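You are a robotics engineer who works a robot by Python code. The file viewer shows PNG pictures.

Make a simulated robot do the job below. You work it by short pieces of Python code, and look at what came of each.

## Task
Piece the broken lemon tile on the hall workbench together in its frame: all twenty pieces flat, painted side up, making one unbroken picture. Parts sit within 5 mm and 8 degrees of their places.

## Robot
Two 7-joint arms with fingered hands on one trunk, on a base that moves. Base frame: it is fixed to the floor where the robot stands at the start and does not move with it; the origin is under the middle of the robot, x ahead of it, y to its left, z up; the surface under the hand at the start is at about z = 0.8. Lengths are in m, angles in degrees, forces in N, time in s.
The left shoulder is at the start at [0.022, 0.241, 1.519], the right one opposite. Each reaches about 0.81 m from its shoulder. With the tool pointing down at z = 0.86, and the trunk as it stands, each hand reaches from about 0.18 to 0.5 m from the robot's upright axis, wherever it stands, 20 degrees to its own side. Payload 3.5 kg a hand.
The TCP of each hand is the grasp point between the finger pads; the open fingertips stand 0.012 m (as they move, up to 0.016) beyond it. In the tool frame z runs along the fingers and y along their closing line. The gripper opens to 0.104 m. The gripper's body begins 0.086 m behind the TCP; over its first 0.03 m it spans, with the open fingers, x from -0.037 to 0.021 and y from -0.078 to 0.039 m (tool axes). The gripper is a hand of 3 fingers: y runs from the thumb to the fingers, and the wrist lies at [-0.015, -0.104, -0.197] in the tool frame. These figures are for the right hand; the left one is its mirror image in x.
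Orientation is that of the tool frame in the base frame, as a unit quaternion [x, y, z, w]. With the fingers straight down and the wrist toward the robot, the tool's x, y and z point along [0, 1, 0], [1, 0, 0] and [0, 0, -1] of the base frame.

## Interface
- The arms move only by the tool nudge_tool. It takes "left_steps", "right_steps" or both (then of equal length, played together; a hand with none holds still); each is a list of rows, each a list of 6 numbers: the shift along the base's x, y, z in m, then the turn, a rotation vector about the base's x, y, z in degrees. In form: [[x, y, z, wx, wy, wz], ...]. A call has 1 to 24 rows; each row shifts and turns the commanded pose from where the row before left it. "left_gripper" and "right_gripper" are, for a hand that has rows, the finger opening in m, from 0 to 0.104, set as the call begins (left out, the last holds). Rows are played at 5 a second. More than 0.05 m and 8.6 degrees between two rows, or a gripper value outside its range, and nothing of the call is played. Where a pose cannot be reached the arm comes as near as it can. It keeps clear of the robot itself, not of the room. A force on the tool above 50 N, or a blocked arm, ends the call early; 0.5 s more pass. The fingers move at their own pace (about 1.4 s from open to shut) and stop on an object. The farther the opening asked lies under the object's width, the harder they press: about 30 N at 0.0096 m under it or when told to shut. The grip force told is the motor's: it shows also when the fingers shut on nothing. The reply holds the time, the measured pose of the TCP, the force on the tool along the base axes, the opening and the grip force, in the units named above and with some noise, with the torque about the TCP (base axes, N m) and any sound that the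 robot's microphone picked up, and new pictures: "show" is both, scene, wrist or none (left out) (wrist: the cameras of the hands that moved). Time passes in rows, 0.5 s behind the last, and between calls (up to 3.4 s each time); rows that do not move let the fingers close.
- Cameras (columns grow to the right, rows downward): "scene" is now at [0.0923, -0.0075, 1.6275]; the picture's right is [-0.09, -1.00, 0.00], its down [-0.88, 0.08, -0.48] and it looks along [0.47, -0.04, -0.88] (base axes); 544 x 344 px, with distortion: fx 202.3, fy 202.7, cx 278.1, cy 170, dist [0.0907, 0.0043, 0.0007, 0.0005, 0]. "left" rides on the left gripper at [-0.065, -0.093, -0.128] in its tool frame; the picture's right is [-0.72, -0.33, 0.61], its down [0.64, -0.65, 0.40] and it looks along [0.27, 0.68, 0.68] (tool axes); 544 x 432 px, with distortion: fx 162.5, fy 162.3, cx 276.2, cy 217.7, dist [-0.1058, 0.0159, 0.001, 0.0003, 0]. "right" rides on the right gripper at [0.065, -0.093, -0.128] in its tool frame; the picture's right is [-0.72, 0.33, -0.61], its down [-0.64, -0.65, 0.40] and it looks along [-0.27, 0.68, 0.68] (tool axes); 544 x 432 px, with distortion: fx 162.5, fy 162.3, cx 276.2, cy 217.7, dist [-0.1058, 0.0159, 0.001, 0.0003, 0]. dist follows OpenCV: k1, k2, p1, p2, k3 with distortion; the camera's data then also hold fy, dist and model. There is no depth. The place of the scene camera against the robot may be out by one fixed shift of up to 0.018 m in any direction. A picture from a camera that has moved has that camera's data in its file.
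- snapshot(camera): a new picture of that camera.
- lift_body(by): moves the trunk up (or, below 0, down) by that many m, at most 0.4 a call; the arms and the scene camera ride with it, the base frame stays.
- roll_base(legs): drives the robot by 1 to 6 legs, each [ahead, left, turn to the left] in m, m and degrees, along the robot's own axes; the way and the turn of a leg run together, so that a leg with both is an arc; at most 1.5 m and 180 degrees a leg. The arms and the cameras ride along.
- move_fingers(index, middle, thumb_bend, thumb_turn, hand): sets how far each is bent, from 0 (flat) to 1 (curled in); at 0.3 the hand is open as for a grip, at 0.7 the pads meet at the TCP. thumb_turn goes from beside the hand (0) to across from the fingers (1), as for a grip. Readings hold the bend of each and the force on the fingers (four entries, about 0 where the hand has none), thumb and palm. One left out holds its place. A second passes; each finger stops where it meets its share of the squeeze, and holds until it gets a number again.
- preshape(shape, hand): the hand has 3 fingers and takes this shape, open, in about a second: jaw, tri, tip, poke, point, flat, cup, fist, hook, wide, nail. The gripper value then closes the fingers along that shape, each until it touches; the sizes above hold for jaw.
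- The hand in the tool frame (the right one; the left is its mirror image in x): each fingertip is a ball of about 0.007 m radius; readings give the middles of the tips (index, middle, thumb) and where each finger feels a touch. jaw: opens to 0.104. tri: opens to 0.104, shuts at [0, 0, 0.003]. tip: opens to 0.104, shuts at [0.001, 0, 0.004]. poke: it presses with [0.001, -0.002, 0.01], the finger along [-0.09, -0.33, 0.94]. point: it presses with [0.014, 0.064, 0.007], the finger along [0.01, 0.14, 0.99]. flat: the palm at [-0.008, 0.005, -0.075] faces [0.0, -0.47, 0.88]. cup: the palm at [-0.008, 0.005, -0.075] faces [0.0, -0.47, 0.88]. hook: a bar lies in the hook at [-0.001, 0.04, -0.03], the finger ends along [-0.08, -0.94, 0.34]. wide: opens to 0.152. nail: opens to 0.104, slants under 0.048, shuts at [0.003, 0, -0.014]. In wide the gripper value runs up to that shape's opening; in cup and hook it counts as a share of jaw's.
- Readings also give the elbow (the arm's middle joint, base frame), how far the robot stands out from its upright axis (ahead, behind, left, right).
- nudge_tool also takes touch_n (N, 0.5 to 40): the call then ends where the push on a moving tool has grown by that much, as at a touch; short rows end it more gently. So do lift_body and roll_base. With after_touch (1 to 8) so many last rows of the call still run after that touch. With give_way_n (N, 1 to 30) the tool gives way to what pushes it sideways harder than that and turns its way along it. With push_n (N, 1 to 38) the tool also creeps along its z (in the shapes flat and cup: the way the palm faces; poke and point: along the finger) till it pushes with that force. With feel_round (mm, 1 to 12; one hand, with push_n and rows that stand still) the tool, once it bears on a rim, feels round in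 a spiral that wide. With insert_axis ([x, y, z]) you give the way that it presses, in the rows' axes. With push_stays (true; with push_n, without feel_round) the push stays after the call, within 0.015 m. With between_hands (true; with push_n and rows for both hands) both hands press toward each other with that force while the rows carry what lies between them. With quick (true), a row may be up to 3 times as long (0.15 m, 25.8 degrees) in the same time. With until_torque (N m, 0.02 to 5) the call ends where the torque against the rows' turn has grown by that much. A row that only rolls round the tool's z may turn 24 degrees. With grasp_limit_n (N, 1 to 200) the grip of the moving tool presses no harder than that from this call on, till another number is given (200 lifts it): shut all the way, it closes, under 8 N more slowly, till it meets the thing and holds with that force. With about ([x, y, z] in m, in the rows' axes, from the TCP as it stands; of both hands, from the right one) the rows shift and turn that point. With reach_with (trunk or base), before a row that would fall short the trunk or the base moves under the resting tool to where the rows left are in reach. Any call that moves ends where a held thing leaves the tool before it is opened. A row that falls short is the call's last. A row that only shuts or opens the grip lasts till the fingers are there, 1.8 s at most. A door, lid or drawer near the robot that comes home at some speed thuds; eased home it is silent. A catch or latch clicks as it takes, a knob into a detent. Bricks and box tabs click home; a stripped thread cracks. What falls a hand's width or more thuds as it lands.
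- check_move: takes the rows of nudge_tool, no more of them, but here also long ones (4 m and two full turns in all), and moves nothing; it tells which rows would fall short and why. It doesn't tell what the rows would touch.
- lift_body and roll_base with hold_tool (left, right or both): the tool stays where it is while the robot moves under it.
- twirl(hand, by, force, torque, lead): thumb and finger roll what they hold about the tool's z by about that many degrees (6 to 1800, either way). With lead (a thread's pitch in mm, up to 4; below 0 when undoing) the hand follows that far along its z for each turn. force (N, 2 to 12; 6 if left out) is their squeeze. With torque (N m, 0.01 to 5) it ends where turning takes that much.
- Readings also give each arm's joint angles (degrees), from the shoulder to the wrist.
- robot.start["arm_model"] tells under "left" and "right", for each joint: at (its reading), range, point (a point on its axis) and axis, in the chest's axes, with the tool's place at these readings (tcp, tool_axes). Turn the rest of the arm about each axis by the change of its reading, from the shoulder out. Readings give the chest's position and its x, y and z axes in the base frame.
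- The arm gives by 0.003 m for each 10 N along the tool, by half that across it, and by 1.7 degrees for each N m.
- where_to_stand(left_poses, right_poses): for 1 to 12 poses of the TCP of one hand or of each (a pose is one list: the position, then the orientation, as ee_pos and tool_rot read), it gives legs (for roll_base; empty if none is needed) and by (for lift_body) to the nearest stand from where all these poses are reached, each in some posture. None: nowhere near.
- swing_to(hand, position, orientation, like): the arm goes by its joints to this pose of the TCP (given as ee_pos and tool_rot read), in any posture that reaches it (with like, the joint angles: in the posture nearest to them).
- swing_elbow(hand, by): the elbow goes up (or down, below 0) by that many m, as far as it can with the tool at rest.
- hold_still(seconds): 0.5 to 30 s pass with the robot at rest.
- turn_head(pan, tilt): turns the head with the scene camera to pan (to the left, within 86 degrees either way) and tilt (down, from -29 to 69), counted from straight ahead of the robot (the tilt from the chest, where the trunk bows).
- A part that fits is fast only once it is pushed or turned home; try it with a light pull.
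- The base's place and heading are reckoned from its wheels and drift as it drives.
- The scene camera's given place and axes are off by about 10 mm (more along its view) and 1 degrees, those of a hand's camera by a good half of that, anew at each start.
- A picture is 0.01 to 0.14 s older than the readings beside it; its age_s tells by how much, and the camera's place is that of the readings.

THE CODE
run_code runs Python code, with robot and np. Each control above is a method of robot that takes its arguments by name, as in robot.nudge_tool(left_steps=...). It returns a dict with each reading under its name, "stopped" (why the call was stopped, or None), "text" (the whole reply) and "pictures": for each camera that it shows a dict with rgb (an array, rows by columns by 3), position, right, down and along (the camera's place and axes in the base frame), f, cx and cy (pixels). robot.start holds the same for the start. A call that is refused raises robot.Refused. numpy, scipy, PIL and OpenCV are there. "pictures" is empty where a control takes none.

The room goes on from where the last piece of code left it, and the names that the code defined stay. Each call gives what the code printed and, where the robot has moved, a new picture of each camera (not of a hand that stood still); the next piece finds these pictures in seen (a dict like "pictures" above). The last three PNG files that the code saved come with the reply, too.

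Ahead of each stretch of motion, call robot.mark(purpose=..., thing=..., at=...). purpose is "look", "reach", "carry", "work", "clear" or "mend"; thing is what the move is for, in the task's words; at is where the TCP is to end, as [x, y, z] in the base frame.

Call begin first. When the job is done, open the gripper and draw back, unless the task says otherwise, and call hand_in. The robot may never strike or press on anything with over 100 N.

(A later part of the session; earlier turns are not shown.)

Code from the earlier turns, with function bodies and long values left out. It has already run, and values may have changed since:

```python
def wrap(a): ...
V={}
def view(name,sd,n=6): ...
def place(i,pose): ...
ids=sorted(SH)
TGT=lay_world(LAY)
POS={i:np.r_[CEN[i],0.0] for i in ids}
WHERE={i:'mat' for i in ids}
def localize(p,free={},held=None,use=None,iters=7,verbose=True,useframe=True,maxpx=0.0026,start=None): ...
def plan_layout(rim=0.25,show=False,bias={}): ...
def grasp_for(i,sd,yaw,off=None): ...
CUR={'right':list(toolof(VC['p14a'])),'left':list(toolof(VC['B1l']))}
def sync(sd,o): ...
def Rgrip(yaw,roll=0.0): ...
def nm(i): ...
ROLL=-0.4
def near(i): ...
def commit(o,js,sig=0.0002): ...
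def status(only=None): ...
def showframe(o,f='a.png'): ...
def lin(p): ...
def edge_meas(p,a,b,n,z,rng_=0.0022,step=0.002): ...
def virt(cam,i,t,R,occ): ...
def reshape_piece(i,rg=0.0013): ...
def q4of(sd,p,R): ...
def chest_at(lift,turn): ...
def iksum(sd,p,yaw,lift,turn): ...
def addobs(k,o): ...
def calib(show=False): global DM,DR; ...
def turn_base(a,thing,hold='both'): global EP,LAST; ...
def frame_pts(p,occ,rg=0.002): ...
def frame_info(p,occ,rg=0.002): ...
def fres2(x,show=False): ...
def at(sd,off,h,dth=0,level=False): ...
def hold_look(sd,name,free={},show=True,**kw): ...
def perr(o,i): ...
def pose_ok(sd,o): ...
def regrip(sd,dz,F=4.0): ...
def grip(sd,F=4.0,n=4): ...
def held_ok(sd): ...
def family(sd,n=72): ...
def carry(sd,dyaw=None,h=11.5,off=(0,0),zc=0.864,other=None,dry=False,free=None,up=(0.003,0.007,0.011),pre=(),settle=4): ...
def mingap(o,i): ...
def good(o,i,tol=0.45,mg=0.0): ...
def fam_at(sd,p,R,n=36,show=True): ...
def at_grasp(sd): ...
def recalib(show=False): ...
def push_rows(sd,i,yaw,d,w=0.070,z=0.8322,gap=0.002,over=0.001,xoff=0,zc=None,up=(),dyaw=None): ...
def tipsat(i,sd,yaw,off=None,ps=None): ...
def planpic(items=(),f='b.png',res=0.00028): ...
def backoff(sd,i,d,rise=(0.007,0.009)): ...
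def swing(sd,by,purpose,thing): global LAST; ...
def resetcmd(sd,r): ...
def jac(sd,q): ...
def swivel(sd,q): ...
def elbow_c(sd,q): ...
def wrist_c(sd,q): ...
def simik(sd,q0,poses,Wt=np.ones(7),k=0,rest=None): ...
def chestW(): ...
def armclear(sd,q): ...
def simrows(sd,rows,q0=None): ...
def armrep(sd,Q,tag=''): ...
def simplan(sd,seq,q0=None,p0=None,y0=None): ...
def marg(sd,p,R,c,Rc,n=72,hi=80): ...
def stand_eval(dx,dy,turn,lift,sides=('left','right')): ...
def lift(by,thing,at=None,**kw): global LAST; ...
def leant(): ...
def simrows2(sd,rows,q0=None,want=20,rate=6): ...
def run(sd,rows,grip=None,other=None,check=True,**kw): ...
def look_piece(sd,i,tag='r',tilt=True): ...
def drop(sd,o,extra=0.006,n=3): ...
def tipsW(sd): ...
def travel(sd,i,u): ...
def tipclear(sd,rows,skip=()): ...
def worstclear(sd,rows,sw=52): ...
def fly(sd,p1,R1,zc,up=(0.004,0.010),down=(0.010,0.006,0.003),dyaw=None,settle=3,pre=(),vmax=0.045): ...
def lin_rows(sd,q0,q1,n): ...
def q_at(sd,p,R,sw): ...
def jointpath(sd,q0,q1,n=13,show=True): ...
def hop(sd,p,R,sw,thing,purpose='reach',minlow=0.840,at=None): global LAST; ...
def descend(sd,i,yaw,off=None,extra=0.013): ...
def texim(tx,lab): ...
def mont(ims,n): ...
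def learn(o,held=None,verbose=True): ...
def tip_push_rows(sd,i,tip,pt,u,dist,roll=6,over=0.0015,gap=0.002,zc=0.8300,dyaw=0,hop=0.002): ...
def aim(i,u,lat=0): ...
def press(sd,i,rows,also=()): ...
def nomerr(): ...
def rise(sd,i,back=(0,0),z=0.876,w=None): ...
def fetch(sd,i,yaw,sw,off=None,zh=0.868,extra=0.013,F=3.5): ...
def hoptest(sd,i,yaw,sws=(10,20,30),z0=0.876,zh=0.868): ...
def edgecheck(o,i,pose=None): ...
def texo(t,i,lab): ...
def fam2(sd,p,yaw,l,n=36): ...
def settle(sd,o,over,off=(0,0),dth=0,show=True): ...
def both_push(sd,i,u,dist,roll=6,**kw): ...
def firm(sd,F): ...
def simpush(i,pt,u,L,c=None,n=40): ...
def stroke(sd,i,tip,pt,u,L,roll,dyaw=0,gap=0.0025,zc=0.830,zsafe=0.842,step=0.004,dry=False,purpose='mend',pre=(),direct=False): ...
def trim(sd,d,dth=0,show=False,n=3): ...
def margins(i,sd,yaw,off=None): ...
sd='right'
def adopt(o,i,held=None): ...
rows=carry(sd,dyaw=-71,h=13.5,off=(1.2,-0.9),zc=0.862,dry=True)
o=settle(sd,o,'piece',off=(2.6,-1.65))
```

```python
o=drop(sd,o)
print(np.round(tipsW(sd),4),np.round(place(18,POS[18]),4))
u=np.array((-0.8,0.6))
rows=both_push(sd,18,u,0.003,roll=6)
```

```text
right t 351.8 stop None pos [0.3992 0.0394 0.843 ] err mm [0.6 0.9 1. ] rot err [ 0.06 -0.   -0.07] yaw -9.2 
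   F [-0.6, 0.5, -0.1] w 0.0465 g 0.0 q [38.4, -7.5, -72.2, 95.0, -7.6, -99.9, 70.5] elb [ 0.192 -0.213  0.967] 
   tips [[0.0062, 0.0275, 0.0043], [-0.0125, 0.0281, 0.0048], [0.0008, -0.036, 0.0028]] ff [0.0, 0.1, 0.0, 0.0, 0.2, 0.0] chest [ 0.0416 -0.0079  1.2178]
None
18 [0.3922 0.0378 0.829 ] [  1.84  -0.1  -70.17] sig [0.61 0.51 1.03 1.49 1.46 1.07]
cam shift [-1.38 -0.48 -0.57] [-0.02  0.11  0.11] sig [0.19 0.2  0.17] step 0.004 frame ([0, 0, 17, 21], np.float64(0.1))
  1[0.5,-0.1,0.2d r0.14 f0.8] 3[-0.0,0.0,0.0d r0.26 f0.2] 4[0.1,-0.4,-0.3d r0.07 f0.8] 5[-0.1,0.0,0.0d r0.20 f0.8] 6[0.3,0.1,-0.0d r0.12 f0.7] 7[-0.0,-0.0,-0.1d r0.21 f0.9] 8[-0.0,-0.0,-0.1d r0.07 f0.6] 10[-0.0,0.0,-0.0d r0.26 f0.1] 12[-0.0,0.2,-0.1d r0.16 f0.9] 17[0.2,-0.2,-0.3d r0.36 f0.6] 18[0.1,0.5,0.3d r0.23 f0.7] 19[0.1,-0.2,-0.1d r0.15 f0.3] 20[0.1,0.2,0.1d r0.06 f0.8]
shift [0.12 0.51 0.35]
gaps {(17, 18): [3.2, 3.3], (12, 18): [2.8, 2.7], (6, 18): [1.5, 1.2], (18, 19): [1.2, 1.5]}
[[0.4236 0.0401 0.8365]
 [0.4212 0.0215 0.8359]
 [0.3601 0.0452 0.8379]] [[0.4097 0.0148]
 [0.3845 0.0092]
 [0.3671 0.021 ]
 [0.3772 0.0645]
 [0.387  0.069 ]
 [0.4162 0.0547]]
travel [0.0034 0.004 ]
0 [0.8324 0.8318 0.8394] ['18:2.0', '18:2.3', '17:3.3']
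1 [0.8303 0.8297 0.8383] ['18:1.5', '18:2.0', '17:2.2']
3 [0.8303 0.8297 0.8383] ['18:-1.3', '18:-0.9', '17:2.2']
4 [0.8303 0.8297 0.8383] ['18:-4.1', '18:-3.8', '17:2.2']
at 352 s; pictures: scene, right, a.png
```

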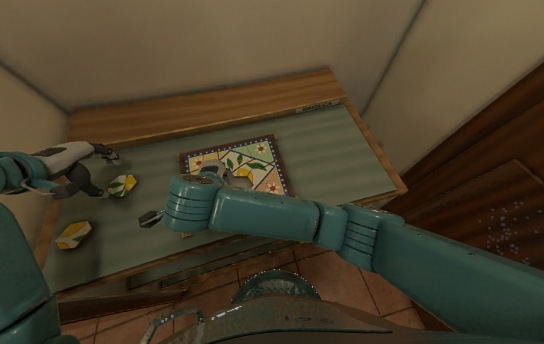

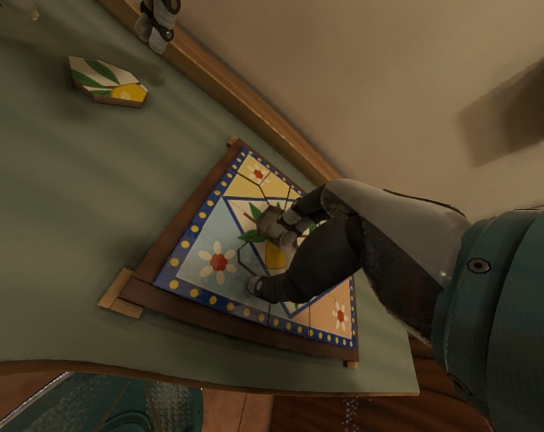

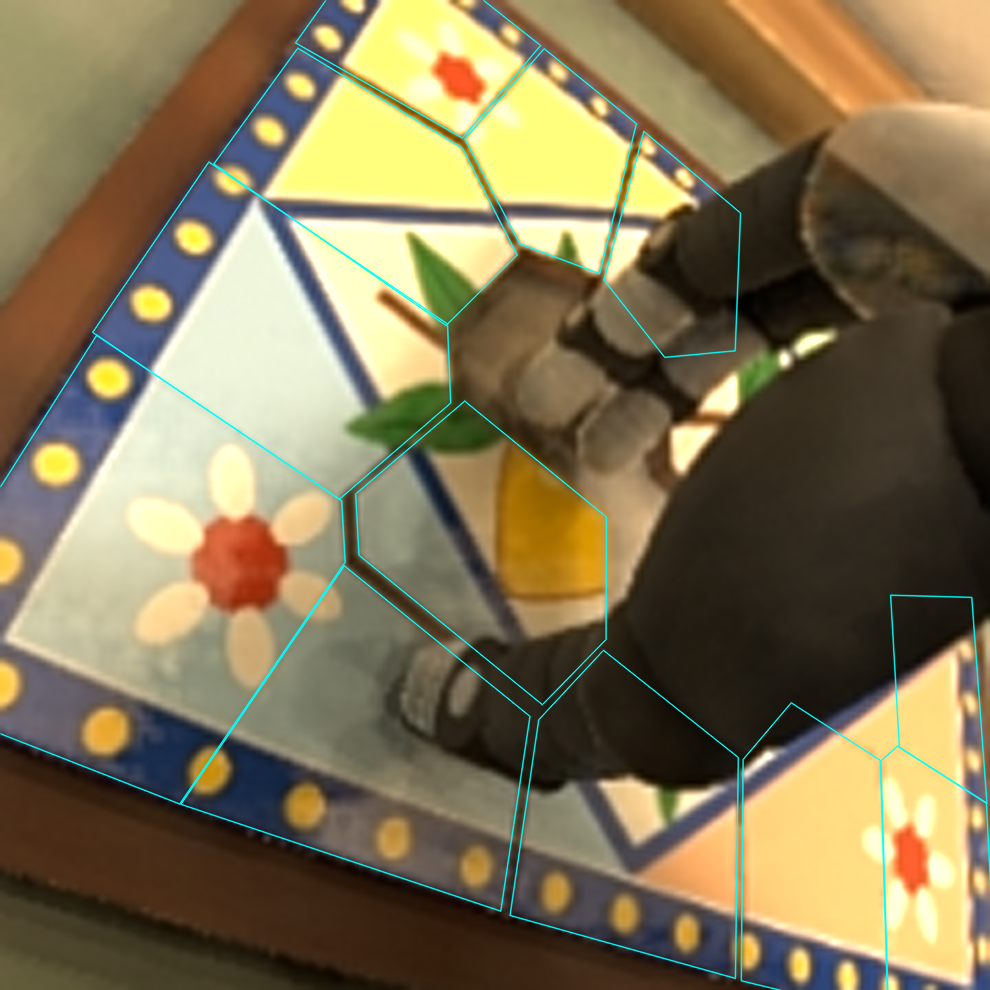

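```python
u=np.array((-0.81,0.586))
rows=both_push(sd,18,u,0.0036,roll=6,over=0.0016)
o=press(sd,18,rows,also=[6,12,17,19])
plan_layout(rim=0.1,show=True)
```

```text
travel [0.0034 0.004 ]
0 [0.8324 0.8318 0.8394] ['18:2.0', '18:2.3', '17:3.3']
1 [0.8303 0.8297 0.8383] ['18:1.5', '18:2.0', '17:2.2']
3 [0.8303 0.8297 0.8383] ['18:-1.7', '18:-1.2', '17:2.2']
4 [0.8303 0.8297 0.8383] ['18:-4.7', '18:-4.4', '17:2.2']
right t 353.3 stop None pos [0.3913 0.0434 0.8394] err mm [-0.7 -0.3  0.7] rot err [ 0.    0.09 -0.09] yaw -9.2 
   F [0.9, -0.6, -1.3] w 0.0479 g 0.0 q [45.7, -7.0, -76.0, 92.8, 5.9, -101.0, 76.8] elb [ 0.219 -0.219  0.989] 
   tips [[0.0064, 0.0306, 0.0046], [-0.0112, 0.0314, 0.004], [-0.0002, -0.033, 0.0027]] ff [0.1, 0.2, 0.0, 0.1, 0.0, 0.1] chest [ 0.0416 -0.0079  1.2176]
None [0.14, -0.24, -0.01]
18 [0.3909 0.0382 0.8288] [ -0.    -0.4  -69.46] sig [0.58 0.55 1.13 1.81 1.8  1.23]
cam shift [-1.01 -0.3  -0.28] [0.03 0.12 0.  ] sig [0.19 0.21 0.17] step 0.006 frame ([0, 0, 19, 21], np.float64(0.07))
  1[0.6,-0.1,0.1d r0.13 f0.8] 3[-0.0,-0.0,0.0d r0.15 f0.2] 4[0.2,-0.5,-0.3d r0.08 f0.8] 5[-0.1,0.0,0.1d r0.19 f0.8] 6[0.1,0.0,0.0d r0.13 f0.7] 7[-0.0,0.0,-0.1d r0.21 f0.9] 8[-0.0,-0.0,-0.1d r0.09 f0.5] 10[0.0,-0.0,0.0d r0.38 f0.1] 12[0.0,0.0,0.0d r0.17 f0.9] 17[0.0,-0.0,-0.0d r0.42 f0.5] 18[-1.5,0.4,1.8d r0.23 f0.6] 19[0.0,-0.2,-0.2d r0.24 f0.2] 20[0.0,0.2,0.2d r0.06 f0.8]
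shift [-1.5   0.44  1.77]
gaps {(17, 18): [0.9, 2.4], (12, 18): [1.5, 1.7], (6, 18): [1.4, 2.0], (18, 19): [1.1, 0.7]}
gaps {(8, 19): [1.6, 1.2], (17, 19): [2.2, 2.0], (17, 18): [0.9, 2.4], (12, 17): [0.3, 0.2], (12, 18): [1.5, 1.7], (6, 12): [0.1, 0.1], (6, 18): [1.4, 2.0], (4, 6): [-0.6, -0.0], (18, 19): [1.1, 0.7], (19, 'N'): [-0.3, -0.3], (17, 'N'): [-0.2, -0.1], (12, 'N'): [-0.2, -0.1], (12, 'L'): [0.3, 0.4], (6, 'L'): [-0.3, -0.3]}
planned gaps min 0.25 mean 1.15 max 2.76
{(3, 7): [0.3, 0.9], (8, 9): [0.9, 0.7], (6, 7): [1.1, 2.8], (4, 7): [0.5, 1.3], (7, 20): [1.8, 1.6], (7, 18): [0.3, 1.5], (7, 9): [0.7, 1.1], (7, 15): [2.2, 1.3], (9, 19): [1.4, 1.3], (9, 18): [0.5, 1.3], (9, 15): [1.8, 1.0], (9, 16): [0.8, 0.9]}
at 353 s; pictures: scene, right, a.png
```

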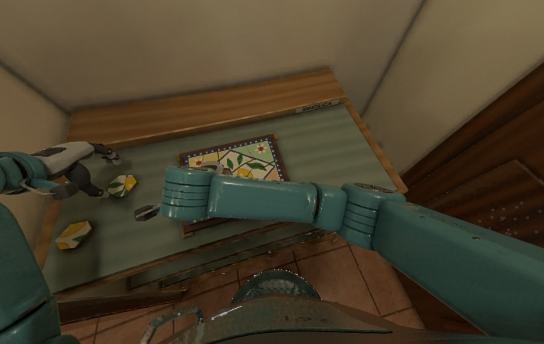

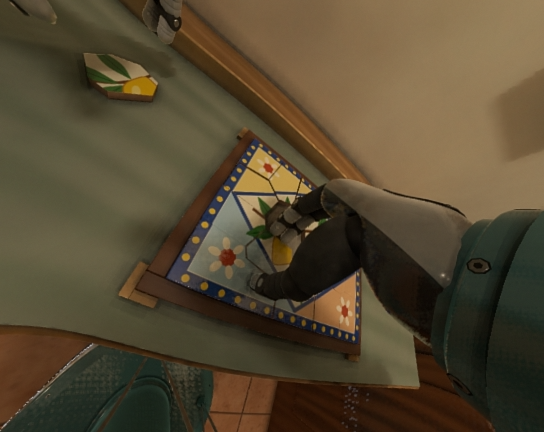

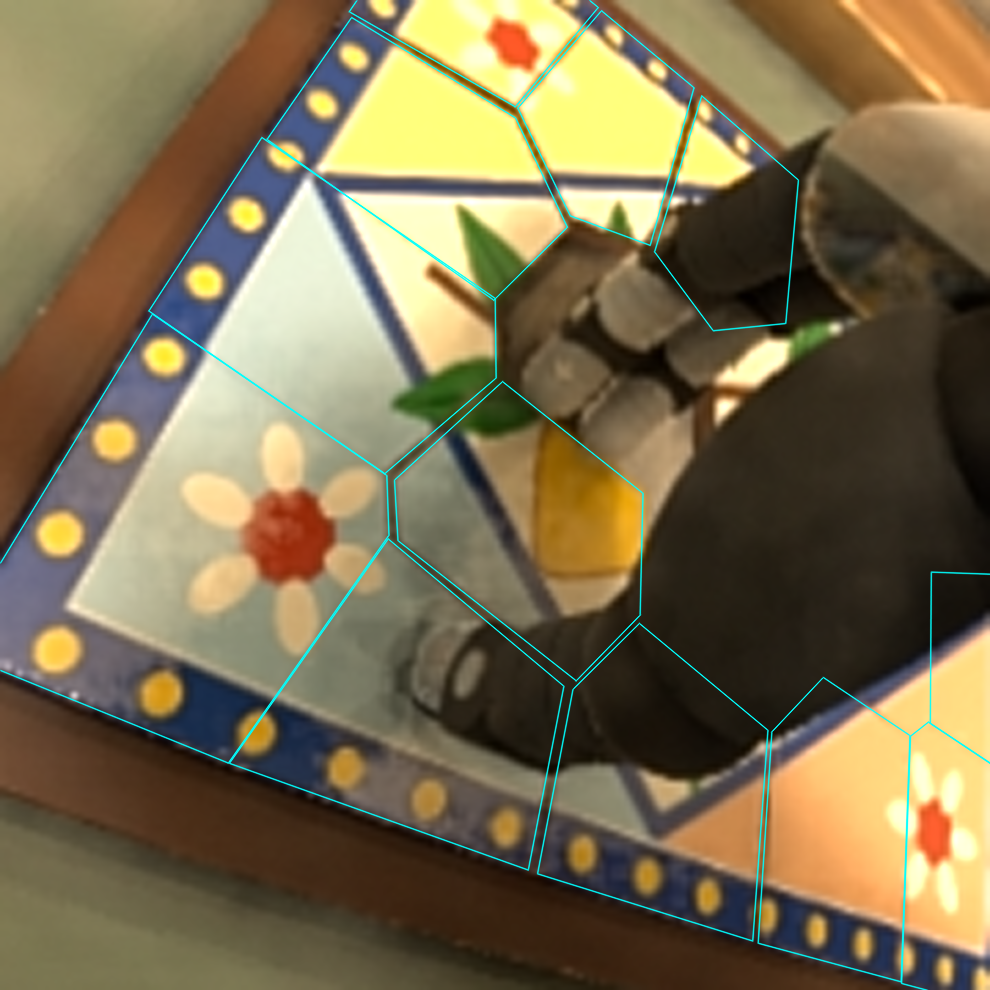

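```python
rows=np.array([[-0.0009,0.0012,0,0,0,0],[-0.0013,0.0009,0,0,0,0],[0]*6,[0]*6],float)
tipclear(sd,rows)
o=press(sd,18,rows,also=[6,12,17,19])
plan_layout(rim=0.1,show=True)
```

```text
0 [0.8302 0.8307 0.8385] ['18:-1.0', '18:-0.6', '17:2.4']
1 [0.8302 0.8307 0.8385] ['18:-2.4', '18:-2.0', '17:2.4']
right t 354.2 stop None pos [0.3913 0.0456 0.8389] err mm [ 1.5 -0.2  0.2] rot err [ 0.    0.09 -0.09] yaw -9.2 
   F [1.3, -0.1, 0.2] w 0.0479 g 0.0 q [48.1, -6.6, -78.6, 92.6, 8.7, -100.6, 79.8] elb [ 0.227 -0.22   1.   ] 
   tips [[0.0064, 0.0306, 0.0046], [-0.0112, 0.0314, 0.004], [-0.0002, -0.033, 0.0027]] ff [0.4, 0.5, 0.0, 0.1, 0.0, 0.0] chest [ 0.0413 -0.0078  1.2191]
[[0.0059, 0.0257, 0.0068], [-0.0114, 0.0258, 0.0055], None] [0.46, -0.26, 0.35]
18 [0.3899 0.0386 0.8292] [  1.44  -0.3  -68.52] sig [0.58 0.56 1.11 1.73 1.76 1.22]
cam shift [-0.37 -0.74 -0.23] [-0.03  0.06  0.03] sig [0.2  0.21 0.17] step 0.009 frame ([0, 0, 19, 21], np.float64(0.08))
  1[0.6,-0.1,0.1d r0.14 f0.8] 3[0.0,-0.0,-0.0d r0.15 f0.1] 4[0.2,-0.5,-0.3d r0.08 f0.8] 5[-0.1,-0.0,0.1d r0.17 f0.8] 6[0.0,0.0,0.0d r0.13 f0.7] 7[-0.0,0.0,-0.1d r0.21 f0.9] 8[-0.0,-0.1,-0.1d r0.09 f0.5] 10[0.0,0.0,-0.0d r0.38 f0.1] 12[0.0,0.1,0.0d r0.17 f0.9] 18[-0.8,0.2,0.1d r0.20 f0.6] 19[-0.0,-0.1,-0.0d r0.24 f0.2] 20[0.0,0.2,0.2d r0.07 f0.8]
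shift [-0.77  0.23  0.11]
gaps {(17, 18): [0.1, 1.6], (12, 18): [1.0, 1.2], (6, 18): [1.5, 2.2], (18, 19): [1.0, 0.5]}
gaps {(8, 19): [1.5, 1.2], (17, 19): [2.2, 2.1], (17, 18): [0.1, 1.6], (12, 17): [0.3, 0.2], (12, 18): [1.0, 1.2], (6, 12): [0.1, 0.1], (6, 18): [1.5, 2.2], (4, 6): [-0.7, -0.1], (18, 19): [1.0, 0.5], (19, 'N'): [-0.4, -0.3], (17, 'N'): [-0.2, -0.1], (12, 'N'): [-0.1, -0.1], (12, 'L'): [0.3, 0.4], (6, 'L'): [-0.3, -0.3]}
planned gaps min 0.57 mean 1.25 max 2.54
{(3, 7): [0.6, 1.0], (8, 9): [1.0, 0.7], (6, 7): [1.0, 2.5], (4, 7): [0.6, 1.2], (7, 20): [1.8, 1.8], (7, 18): [0.7, 2.2], (7, 9): [0.6, 1.0], (7, 15): [2.2, 1.5], (9, 19): [1.2, 1.3], (9, 18): [0.7, 1.6], (9, 15): [1.8, 1.1], (9, 16): [0.8, 1.1]}
at 354 s; pictures: scene, a.png
```

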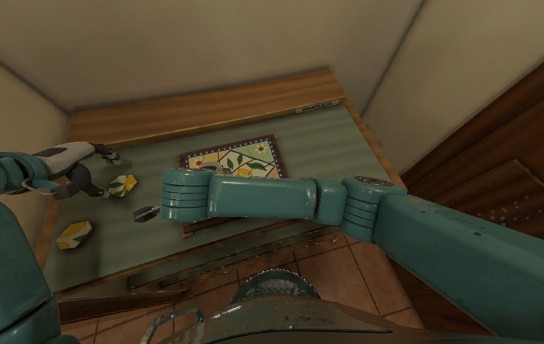

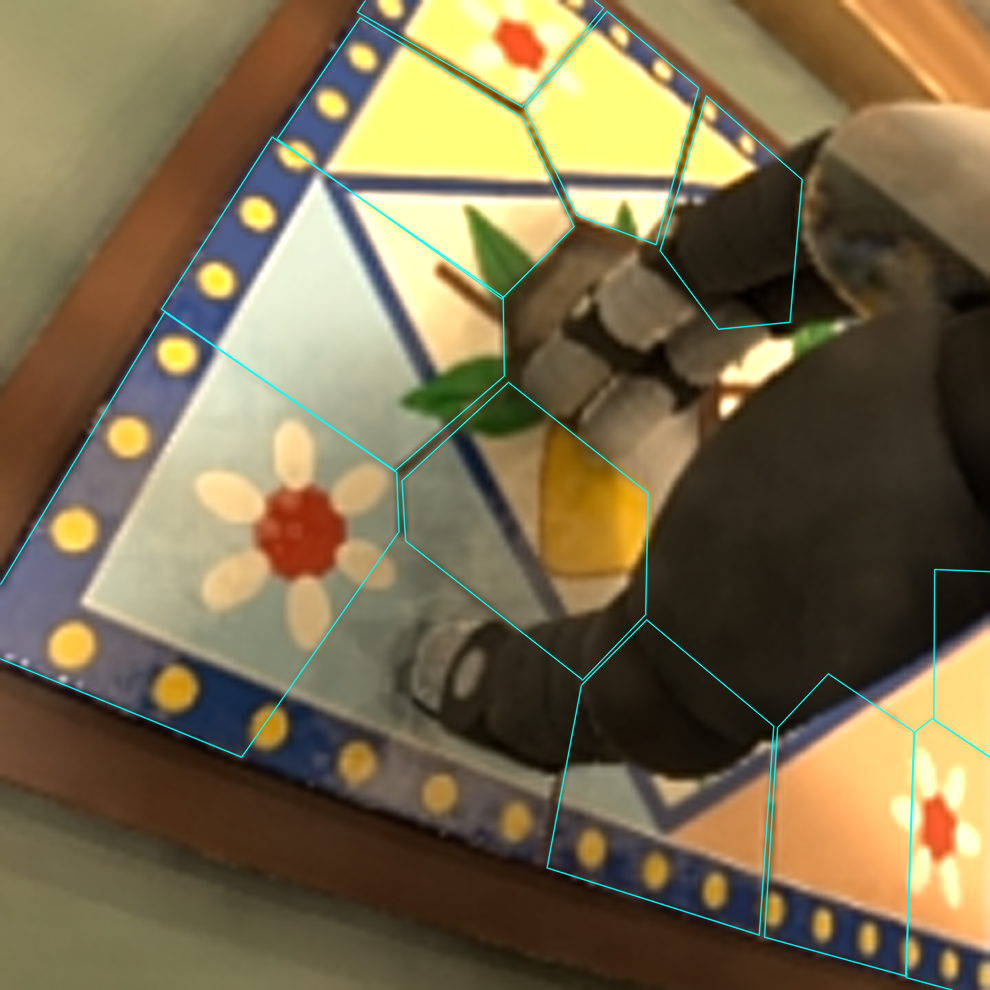

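```python
T=tipsW(sd);print(np.round(T,4),np.round(place(18,POS[18]),4))
u=np.array((-0.25,0.968));pt=aim(18,u,lat=0.003);print(pt)
pre=[np.array([0.003,-0.004,0]),np.array([0.0,-0.024,0]),np.array([-0.008,-0.011,0])]
rows=stroke(sd,18,0,pt,u,0.003,roll=0,pre=pre,direct=True,dry=True)
```

```text
[[0.4182 0.0467 0.8301]
 [0.4161 0.0292 0.8306]
 [0.3549 0.0505 0.8385]] [[0.4082 0.0161]
 [0.3831 0.0096]
 [0.3654 0.0208]
 [0.374  0.0646]
 [0.3837 0.0695]
 [0.4134 0.0562]]
[0.3935 0.0123]
0 [0.8301 0.8306 0.8385] ['18:2.8', '18:3.1', '17:2.4']
1 [0.8301 0.8306 0.8385] ['18:5.9', '15:6.5', '17:2.4']
2 [0.8301 0.8306 0.8385] ['18:3.1', '15:11.6', '19:2.4']
3 [0.8301 0.8305 0.8384] ['18:2.6', '19:17.4', '19:2.3']
4 [0.83   0.8305 0.8383] ['18:2.5', '19:9.4', '19:2.2']
6 [0.83   0.8305 0.8383] ['18:-0.2', '19:8.2', '19:2.3']
7 [0.83   0.8305 0.8383] ['18:-3.0', '19:7.0', '19:2.4']
  arm: wall 343 mm, bench 83 mm, joint margin 11 (j6), |j6|min 100, end elbow [ 0.217 -0.259  0.986] sw 49
every row is in reach
right fingertips at the last pose, as now bent (base frame): [[0.488, -0.038, 0.832], [0.488, -0.055, 0.832], [0.425, -0.045, 0.839]]
at 354 s; pictures: scene
```

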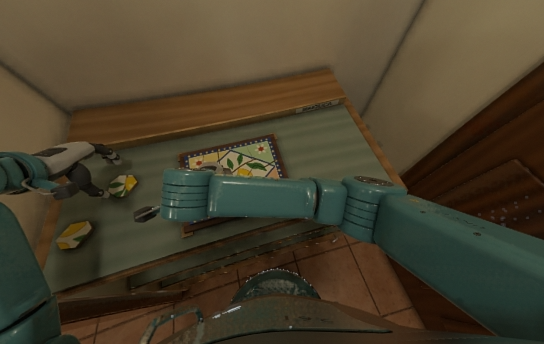

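```python
pre=[np.array([0.0035,-0.005,0.0005]),np.array([0.0005,-0.027,0]),np.array([-0.008,-0.013,0])]
r=stroke(sd,18,0,pt,u,0.003,roll=0,pre=pre,direct=True,zc=0.8303,purpose='work')
o=look_piece(sd,18,'p');status([6,12,17,19]);plan_layout(rim=0.1,show=True)
```

```text
0 [0.8306 0.8311 0.839 ] ['18:3.4', '18:3.8', '17:2.9']
1 [0.8306 0.8311 0.839 ] ['18:7.4', '15:4.7', '19:2.9']
2 [0.8306 0.8311 0.839 ] ['18:8.9', '15:9.3', '19:2.9']
3 [0.8305 0.8309 0.8388] ['18:5.6', '15:18.3', '19:2.7']
4 [0.8303 0.8308 0.8386] ['18:2.5', '19:9.4', '19:2.5']
6 [0.8303 0.8308 0.8386] ['18:-0.2', '19:8.2', '19:2.6']
7 [0.8303 0.8308 0.8386] ['18:-2.9', '19:7.0', '19:2.7']
  arm: wall 343 mm, bench 83 mm, joint margin 11 (j6), |j6|min 100, end elbow [ 0.217 -0.259  0.986] sw 49
  arm: wall 328 mm, bench 114 mm, joint margin 16 (j6), |j6|min 95, end elbow [ 0.289 -0.271  1.079] sw 82
right t 356.1 stop None pos [0.3663 0.0075 0.8396] err mm [ 0.2 -0.3  0.7] rot err [ 0.07 -0.01 -0.17] yaw -9.3 
   F [0.7, -0.5, 0.1] w 0.0477 g 0.0 q [52.0, 2.0, -84.4, 104.1, 14.5, -102.7, 87.1] elb [ 0.237 -0.268  1.007] 
   tips [[0.0064, 0.0306, 0.0046], [-0.0112, 0.0314, 0.004], [-0.0002, -0.033, 0.0027]] ff [0.6, 0.0, 0.0, 0.0, 0.1, 0.0] chest [ 0.0413 -0.0078  1.2192]
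[[0.0109, 0.0288, 0.0071], None, None] None
18 [0.3899 0.0402 0.8292] [  1.7    0.86 -69.62] sig [0.52 0.26 0.84 1.   0.94 0.65]
cam shift [-0.48 -1.11 -0.12] [0.01 0.08 0.1 ] sig [0.19 0.23 0.18] step 0.002 frame ([0, 0, 0, 21], np.float64(0.05))
  1[0.6,-0.2,0.1d r0.14 f0.8] 2[0.0,-0.0,-0.0d r0.26 f0.3] 3[-0.0,-0.0,-0.2d r0.08 f0.8] 4[0.1,-0.5,-0.4d r0.06 f0.8] 5[-0.1,0.0,0.1d r0.22 f0.2] 6[-0.1,0.1,0.0d r0.13 f0.7] 7[-0.0,0.0,-0.0d r0.21 f0.9] 12[-0.1,0.5,0.0d r0.12 f0.9] 15[-0.0,0.0,0.1d r0.28 f0.1] 17[-0.1,0.0,0.1d r0.15 f0.9] 18[0.1,1.6,-1.2d r0.13 f0.8] 19[0.0,0.1,0.5d r0.14 f0.3] 20[0.0,0.2,0.3d r0.06 f0.8]
shift [ 0.09  1.6  -1.22]
gaps {(17, 18): [0.4, 0.9], (12, 18): [0.2, 0.2], (6, 18): [0.4, 0.4], (18, 19): [2.0, 2.1]}
gaps {(8, 19): [1.4, 1.4], (17, 19): [2.1, 2.2], (17, 18): [0.4, 0.9], (12, 17): [0.8, 0.7], (12, 18): [0.2, 0.2], (6, 12): [0.1, 0.1], (6, 18): [0.4, 0.4], (4, 6): [-0.6, 0.0], (18, 19): [2.0, 2.1], (19, 'N'): [-0.1, -0.5], (17, 'N'): [-0.2, -0.3], (12, 'N'): [-0.2, -0.1], (12, 'L'): [-0.2, -0.1], (6, 'L'): [-0.4, -0.4]}
planned gaps min 0.45 mean 1.40 max 2.69
{(3, 7): [0.8, 1.1], (8, 9): [1.1, 0.8], (6, 7): [1.0, 2.4], (4, 7): [0.6, 1.1], (7, 20): [1.8, 1.9], (7, 18): [1.1, 2.0], (7, 9): [0.4, 1.0], (7, 15): [2.2, 1.6], (9, 19): [0.8, 1.3], (9, 18): [2.3, 2.7], (9, 15): [1.9, 1.3], (9, 16): [1.1, 1.3]}
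at 356 s; pictures: scene, right, a.png
```

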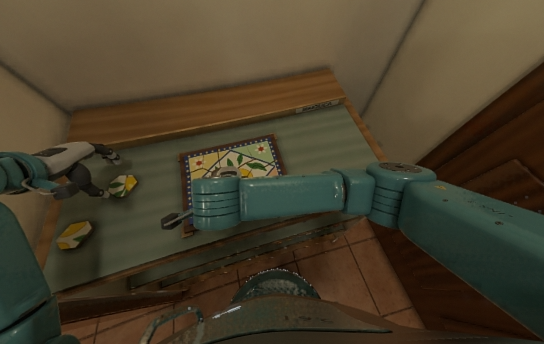

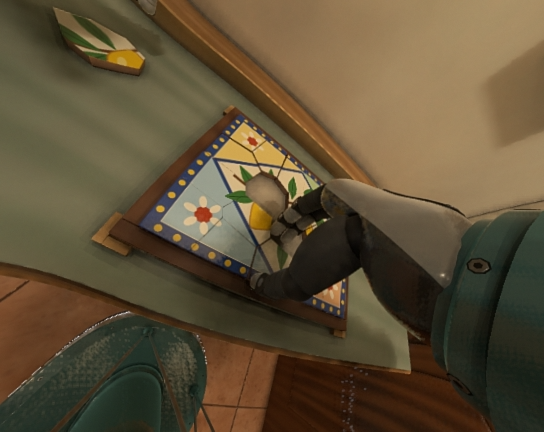

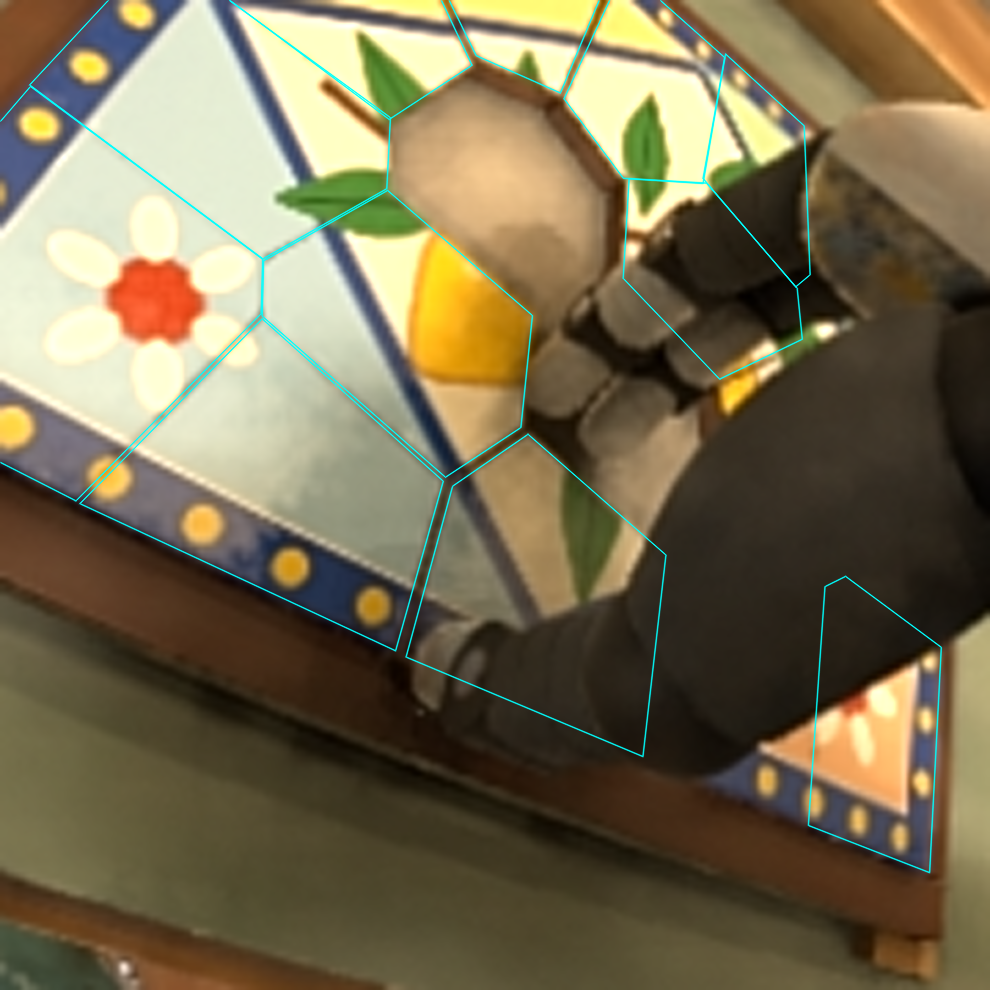

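```python
q0=simrows(sd,np.array([[0,-0.003,0.885-CUR[sd][0][2],0,0,0]]))[-1]
for p,yw in (((0.40,-0.27,0.90),15),((0.40,-0.27,0.91),5),((0.38,-0.27,0.92),15)):
  for sw in (20,30):
    q1=q_at(sd,np.array(p),Rgrip(yw,ROLL),sw);P,low=jointpath(sd,q0,q1,show=False);print(p,yw,sw,np.round(q1),'low %.3f high %.3f'%(low.min(),P[:,2].max()))
```

```text
arm: wall 258 mm, bench 76 mm, joint margin 5 (j6), |j6|min 93, end elbow [ 0.079 -0.349  0.937] sw 20
(0.4, -0.27, 0.9) 15 20 [ 16.  18.  -8. 126.  27. -93.  -3.] low 0.870 high 0.910
  arm: wall 219 mm, bench 78 mm, joint margin 5 (j6), |j6|min 88, end elbow [ 0.077 -0.388  0.954] sw 30
(0.4, -0.27, 0.9) 15 30 [ 18.  26. -14. 126.  31. -88.   6.] low 0.870 high 0.900
  arm: wall 262 mm, bench 77 mm, joint margin 5 (j6), |j6|min 96, end elbow [ 0.083 -0.345  0.936] sw 20
(0.4, -0.27, 0.91) 5 20 [ 17.  17. -10. 129.  19. -96.   8.] low 0.870 high 0.917
  arm: wall 223 mm, bench 79 mm, joint margin 5 (j6), |j6|min 93, end elbow [ 0.083 -0.384  0.953] sw 30
(0.4, -0.27, 0.91) 5 30 [ 19.  26. -16. 129.  23. -93.  17.] low 0.870 high 0.910
  arm: wall 255 mm, bench 76 mm, joint margin 5 (j6), |j6|min 98, end elbow [ 0.075 -0.352  0.937] sw 20
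(0.38, -0.27, 0.92) 15 20 [ 15.  19.  -6. 132.  28. -98.  -1.] low 0.870 high 0.921
  arm: wall 215 mm, bench 86 mm, joint margin 5 (j6), |j6|min 93, end elbow [ 0.072 -0.392  0.955] sw 30
(0.38, -0.27, 0.92) 15 30 [ 17.  27. -11. 132.  33. -93.   7.] low 0.870 high 0.920
at 356 s; pictures: none, as the robot has not moved
```

```python
o=rise(sd,18,(0.0008,-0.003),z=0.885)
hop(sd,np.array((0.40,-0.27,0.91)),Rgrip(15,ROLL),24,nm(18),purpose='clear')
k='park_%d'%len(V);nb=[j for j in ids if WHERE[j]=='frame'];o=localize(view(k,sd),free={j:(0.0003,0.6) for j in nb});sync(sd,o);showframe(o,'b.png')
plan_layout(rim=0.1,show=True)
print(margins(7,'left',-9,0.0035));print(margins(9,'left',57,0.001))
for i in (7,9):
  for y in range(-90,130,3):
    g=grasp_for(i,'left',y)
    if g['worst']<9: print(margins(i,'left',y),'->',round(y+wrap(TGT[i][2]-POS[i][2])))
planpic([(7,'left',-9,0.0035),(9,'left',57,0.001)],f='c.png')
```

```text
right t 357.3 stop None pos [0.3674 0.0047 0.8864] err mm [ 0.5 -0.1  1.1] rot err [ 0.07 -0.01 -0.09] yaw -9.2 
   F [0.3, -0.3, 0.5] w 0.0477 g 0.1 q [54.6, 1.1, -79.9, 109.4, 17.7, -109.9, 85.4] elb [ 0.244 -0.264  1.017] 
   tips [[0.0064, 0.0306, 0.0046], [-0.0112, 0.0314, 0.004], [-0.0002, -0.033, 0.0027]] ff [0.1, 0.0, 0.1, 0.0, 0.1, 0.0] chest [ 0.0412 -0.0077  1.2192]
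cam shift [-1.16 -0.44  0.29] [-0.04  0.05  0.05] sig [0.26 0.3  0.26] step 0.004 frame ([0, 0, 0, 22], np.float64(0.06))
  1[0.6,-0.2,0.0d r0.14 f0.8] 2[-0.0,-0.0,-0.0d r0.28 f0.4] 3[-0.0,-0.0,-0.1d r0.09 f0.8] 4[0.1,-0.4,-0.3d r0.06 f0.8] 6[-0.1,0.0,-0.0d r0.11 f0.7] 7[-0.0,0.0,-0.0d r0.21 f0.8] 12[0.0,0.1,-0.0d r0.12 f0.9] 15[-0.0,-0.0,0.1d r0.11 f0.2] 17[0.0,0.2,0.0d r0.18 f0.9] 18[-0.1,0.1,0.0d r0.13 f0.9] 19[-0.0,0.1,-0.4d r0.16 f0.5] 20[0.1,0.1,0.2d r0.07 f0.8]
gaps {(17, 18): [0.4, 0.9], (12, 18): [0.2, 0.2], (6, 18): [0.3, 0.3], (18, 19): [2.0, 2.0]}
  arm: wall 237 mm, bench 78 mm, joint margin 5 (j6), |j6|min 93, end elbow [ 0.083 -0.37   0.946] sw 25
lowest tip 0.8711
right t 359.7 stop None pos [ 0.4042 -0.2715  0.9106] err mm [ 0.6 -1.1  0.3] rot err [-0.03  0.08  0.07] yaw 15.4 
   F [-0.5, 0.5, 0.7] w 0.0477 g 0.1 q [18.3, 22.7, -10.6, 126.6, 30.2, -92.6, 2.6] elb [ 0.083 -0.376  0.944] 
   tips [[0.0064, 0.0306, 0.0046], [-0.0112, 0.0314, 0.004], [-0.0002, -0.033, 0.0027]] ff [0.0, 0.0, 0.0, 0.0, 0.0, 0.1] chest [ 0.0414 -0.0078  1.2186]
cam shift [-0.14 -1.24 -0.01] [-0.05  0.1   0.06] sig [0.33 0.25 0.32] step 0.000 frame None
  1[0.3,-0.1,0.0d r0.20 f0.8] 2[0.0,-0.1,-0.0d r0.18 f0.8] 3[-0.1,-0.0,-0.1d r0.10 f0.8] 4[-0.0,-0.2,-0.2d r0.14 f0.8] 5[-0.1,0.1,0.1d r0.15 f0.9] 6[-0.2,0.2,-0.0d r0.15 f0.7] 8[0.0,-0.0,-0.1d r0.09 f0.9] 10[0.0,-0.0,-0.3d r0.17 f0.8] 11[0.1,0.1,-0.1d r0.06 f0.8] 12[-0.1,0.1,0.2d r0.14 f0.5] 13[-0.1,0.1,-0.1d r0.08 f0.7] 14[0.1,0.1,-0.0d r0.16 f0.7] 15[-0.0,-0.0,-0.1d r0.12 f0.8] 16[0.1,-0.1,-0.0d r0.07 f0.8] 17[-0.0,0.0,-0.0d r0.15 f0.8] 18[-0.0,0.1,0.1d r0.12 f0.8] 19[-0.0,0.0,0.1d r0.16 f0.8] 20[0.1,-0.0,0.2d r0.13 f0.8]
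planned gaps min 0.47 mean 1.42 max 2.75
{(3, 7): [0.8, 1.1], (8, 9): [1.1, 0.7], (6, 7): [1.0, 2.5], (4, 7): [0.6, 1.0], (7, 20): [1.8, 2.0], (7, 18): [1.1, 2.0], (7, 9): [0.5, 1.0], (7, 15): [2.2, 1.7], (9, 19): [0.9, 1.2], (9, 18): [2.3, 2.8], (9, 15): [1.9, 1.4], (9, 16): [1.1, 1.4]}
piece 7 l yaw -9 off 3.5 w 61 angs [-4, -4, -8] dy -1.3 to nearest corner [8.6, 4.4, 5.7]
piece 9 l yaw 57 off 1.0 w 48 angs [-2, -2, 1] dy -0.5 to nearest corner [9.7, 9.1, 20.4]
piece 7 l yaw -9 off 1.0 w 61 angs [-4, -4, -8] dy -1.3 to nearest corner [11.1, 1.9, 3.2] -> -72
piece 7 l yaw -6 off 2.0 w 61 angs [-7, -7, -5] dy -2.2 to nearest corner [11.9, 0.9, 6.2] -> -69
piece 7 l yaw 45 off 4.0 w 55 angs [-5, -5, -8] dy -1.5 to nearest corner [7.3, 0.7, 19.8] -> -18
piece 7 l yaw 48 off 6.0 w 55 angs [-8, -8, -5] dy -2.4 to nearest corner [7.1, 0.8, 16.9] -> -15
piece 9 l yaw -66 off 1.0 w 59 angs [3, 3, -8] dy 1.0 to nearest corner [0.4, 4.7, 10.7] -> -134
piece 9 l yaw -63 off 1.0 w 58 angs [0, 0, -5] dy 0.1 to nearest corner [2.4, 2.8, 12.5] -> -131
piece 9 l yaw -60 off 2.0 w 58 angs [-3, -3, -2] dy -0.8 to nearest corner [3.3, 1.9, 11.6] -> -128
piece 9 l yaw -57 off 3.0 w 59 angs [-6, -6, 1] dy -1.7 to nearest corner [4.2, 0.9, 8.8] -> -125
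piece 9 l yaw -54 off 4.0 w 59 angs [-9, -8, 4] dy -2.6 to nearest corner [5.1, 0.0, 5.9] -> -122
piece 9 l yaw -12 off 1.0 w 54 angs [9, 9, -3] dy 2.6 to nearest corner [7.3, 7.5, 12.5] -> -80
piece 9 l yaw -9 off 1.0 w 54 angs [6, 6, 0] dy 1.7 to nearest corner [9.1, 5.8, 11.3] -> -77
piece 9 l yaw -6 off 1.0 w 54 angs [3, 3, 3] dy 0.8 to nearest corner [10.9, 4.1, 9.5] -> -74
piece 9 l yaw -3 off 1.0 w 55 angs [0, 0, 6] dy -0.1 to nearest corner [12.6, 2.4, 7.6] -> -71
piece 9 l yaw 48 off 1.0 w 48 angs [7, 7, -8] dy 2.2 to nearest corner [4.7, 14.0, 17.1] -> -20
piece 9 l yaw 51 off 1.0 w 48 angs [4, 4, -5] dy 1.3 to nearest corner [6.4, 12.4, 18.7] -> -17
piece 9 l yaw 54 off 1.0 w 47 angs [1, 1, -2] dy 0.4 to nearest corner [8.1, 10.8, 20.2] -> -14
piece 9 l yaw 57 off 1.0 w 48 angs [-2, -2, 1] dy -0.5 to nearest corner [9.7, 9.1, 20.4] -> -11
piece 9 l yaw 60 off 1.0 w 48 angs [-5, -5, 4] dy -1.4 to nearest corner [11.3, 7.5, 18.8] -> -8
piece 9 l yaw 63 off 1.0 w 48 angs [-8, -8, 7] dy -2.3 to nearest corner [13.0, 5.7, 17.2] -> -5
piece 9 l yaw 114 off 1.0 w 59 angs [8, 8, -3] dy 2.3 to nearest corner [2.6, 7.1, 8.5] -> 46
piece 9 l yaw 117 off 1.0 w 58 angs [5, 5, 0] dy 1.4 to nearest corner [4.5, 5.3, 10.4] -> 49
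piece 9 l yaw 120 off 1.0 w 58 angs [2, 2, 3] dy 0.5 to nearest corner [6.3, 3.5, 10.0] -> 52
piece 9 l yaw 123 off 1.0 w 59 angs [-1, -1, 6] dy -0.4 to nearest corner [8.2, 1.7, 8.0] -> 55
piece 9 l yaw 126 off 2.0 w 59 angs [-4, -4, 9] dy -1.3 to nearest corner [9.0, 0.8, 5.1] -> 58
at 360 s; pictures: scene, right, b.png, c.png
```

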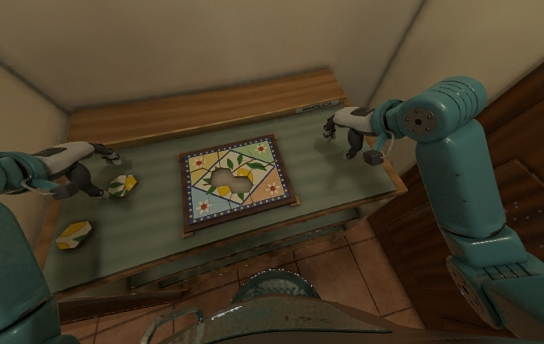

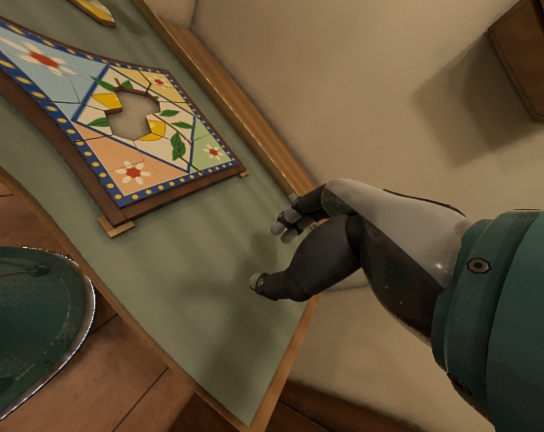

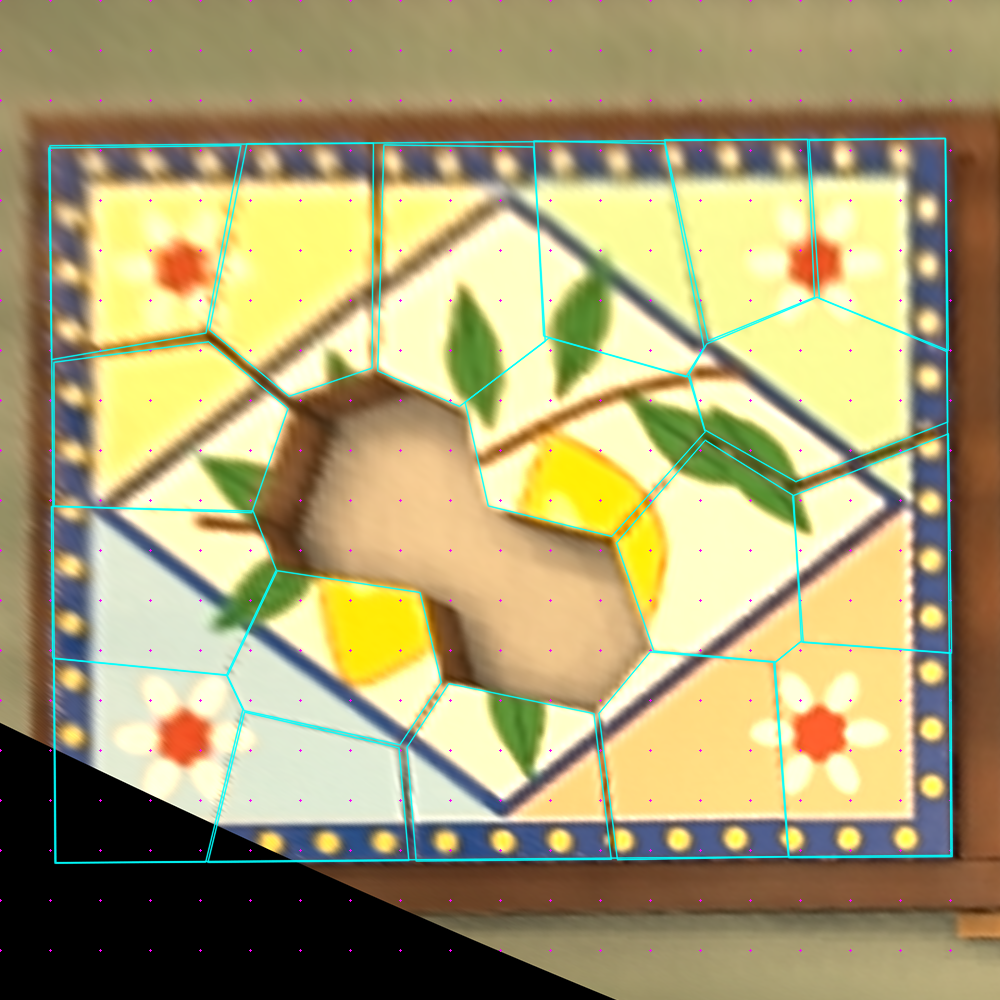

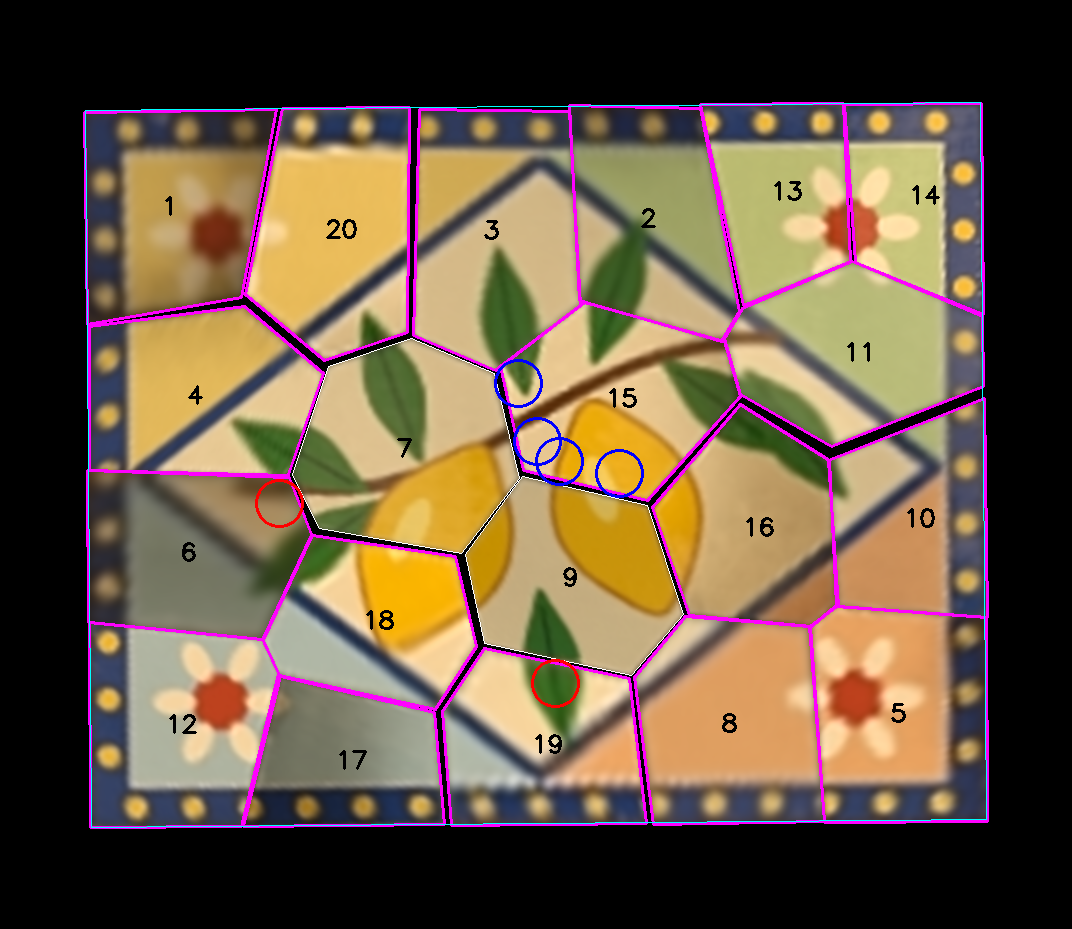

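```python
sd='left'
o=descend(sd,7,-9,0.0035)
if pose_ok(sd,o):
    o=grip(sd,F=4.5);print(held_ok(sd));edgecheck(o,7)
```

```text
cam shift [-1.49  0.6  -0.47] [-0.15  0.02 -0.03] sig [0.21 0.22 0.13] step 0.002 frame ([28, 0, 0, 0], np.float64(0.23))
  1[0.7,0.1,0.2d r0.11 f0.8] 2[0.1,-0.0,0.1d r0.18 f0.8] 3[0.0,0.0,-0.1d r0.05 f0.8] 4[-0.1,-0.3,-0.2d r0.05 f0.8] 6[-0.2,-0.0,0.1d r0.15 f0.7] 7[-0.5,0.1,-0.3d r0.21 f0.8] 9[0.0,-0.0,0.0d r0.11 f0.9] 13[0.1,0.0,0.1d r0.07 f0.7] 14[0.1,0.0,-0.0d r0.11 f0.2] 15[-0.2,-0.1,-0.0d r0.08 f0.4] 20[0.1,0.3,0.4d r0.06 f0.8]
clear mm {7: (4.6, 2)} rows 8
  arm: wall 93 mm, bench 51 mm, joint margin 23 (j4), |j6|min 80, end elbow [0.127 0.283 0.919] sw 9
  arm: wall 93 mm, bench 51 mm, joint margin 23 (j4), |j6|min 80, end elbow [0.127 0.283 0.919] sw 9
left t 361.4 stop None pos [0.4881 0.2718 0.8255] err mm [ 0.2 -0.7  0.7] rot err [ 0.04 -0.08 -0.3 ] yaw -8.9 
   F [-0.3, -0.3, -0.3] w 0.0731 g 0.2 q [3.3, 12.8, 16.4, 116.9, 19.7, -79.2, -7.8] elb [0.125 0.293 0.921] 
   tips [[-0.0058, 0.0431, 0.0039], [0.0107, 0.0427, 0.0048], [-0.0006, -0.0448, 0.0027]] ff [0.0, 0.1, 0.0, 0.0, 0.0, 0.0] chest [ 0.0414 -0.0078  1.2186]
cam shift [-1.74  0.53 -0.58] [-0.19 -0.07  0.06] sig [0.17 0.23 0.13] step 0.005 frame ([22, 0, 0, 0], np.float64(0.09))
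  1[0.7,0.1,0.2d r0.12 f0.8] 2[0.0,0.0,0.1d r0.15 f0.3] 3[0.0,0.1,-0.1d r0.07 f0.8] 4[-0.1,-0.3,-0.2d r0.06 f0.8] 6[-0.3,-0.1,-0.2d r0.10 f0.3] 7[0.0,-0.1,-0.3d r0.26 f0.7] 9[0.0,-0.0,-0.1d r0.10 f0.6] 20[0.0,0.4,0.4d r0.06 f0.8]
tool error mm [-0.33 -0.13  0.55] [ 0.23 -0.15 -0.07] None
left t 363.2 stop None pos [0.4882 0.2718 0.8255] err mm [ 0.3 -0.7  0.7] rot err [ 0.04 -0.08 -0.3 ] yaw -8.9 
   F [0.4, -0.6, 0.5] w 0.0557 g 4.4 q [3.3, 12.8, 16.4, 116.9, 19.7, -79.2, -7.8] elb [0.125 0.293 0.921] 
   tips [[-0.0058, 0.0326, 0.0039], [0.0111, 0.0339, 0.0046], [-0.0005, -0.0376, 0.0025]] ff [2.1, 2.0, 0.1, 0.0, 4.0, 0.0] chest [ 0.0414 -0.0077  1.2186]
[[-0.0064, 0.0279, 0.0039], [0.0122, 0.0292, 0.0039], [0.0001, -0.032, 0.0032]]
cam shift [-1.65  0.5  -0.57] [-0.19 -0.07  0.07] sig [0.17 0.23 0.13] step 0.006 frame ([22, 0, 0, 0], np.float64(0.1))
  1[0.7,0.1,0.2d r0.12 f0.8] 2[0.0,0.0,0.1d r0.15 f0.3] 3[0.0,0.1,-0.1d r0.07 f0.8] 4[-0.1,-0.3,-0.2d r0.06 f0.8] 6[-0.3,-0.1,-0.2d r0.10 f0.3] 7[-1.4,0.2,0.1d r0.25 f0.6] 9[0.0,-0.0,-0.1d r0.10 f0.6] 20[0.0,0.4,0.4d r0.06 f0.8]
in hand [3.6  0.32 2.95] tool [0.4851 0.2722 0.8244]
True
edges out of outline, mm ['9:-0.03(8)', '18:-0.08(18) turn 1.4']
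at 363 s; pictures: scene, left, a.png
```

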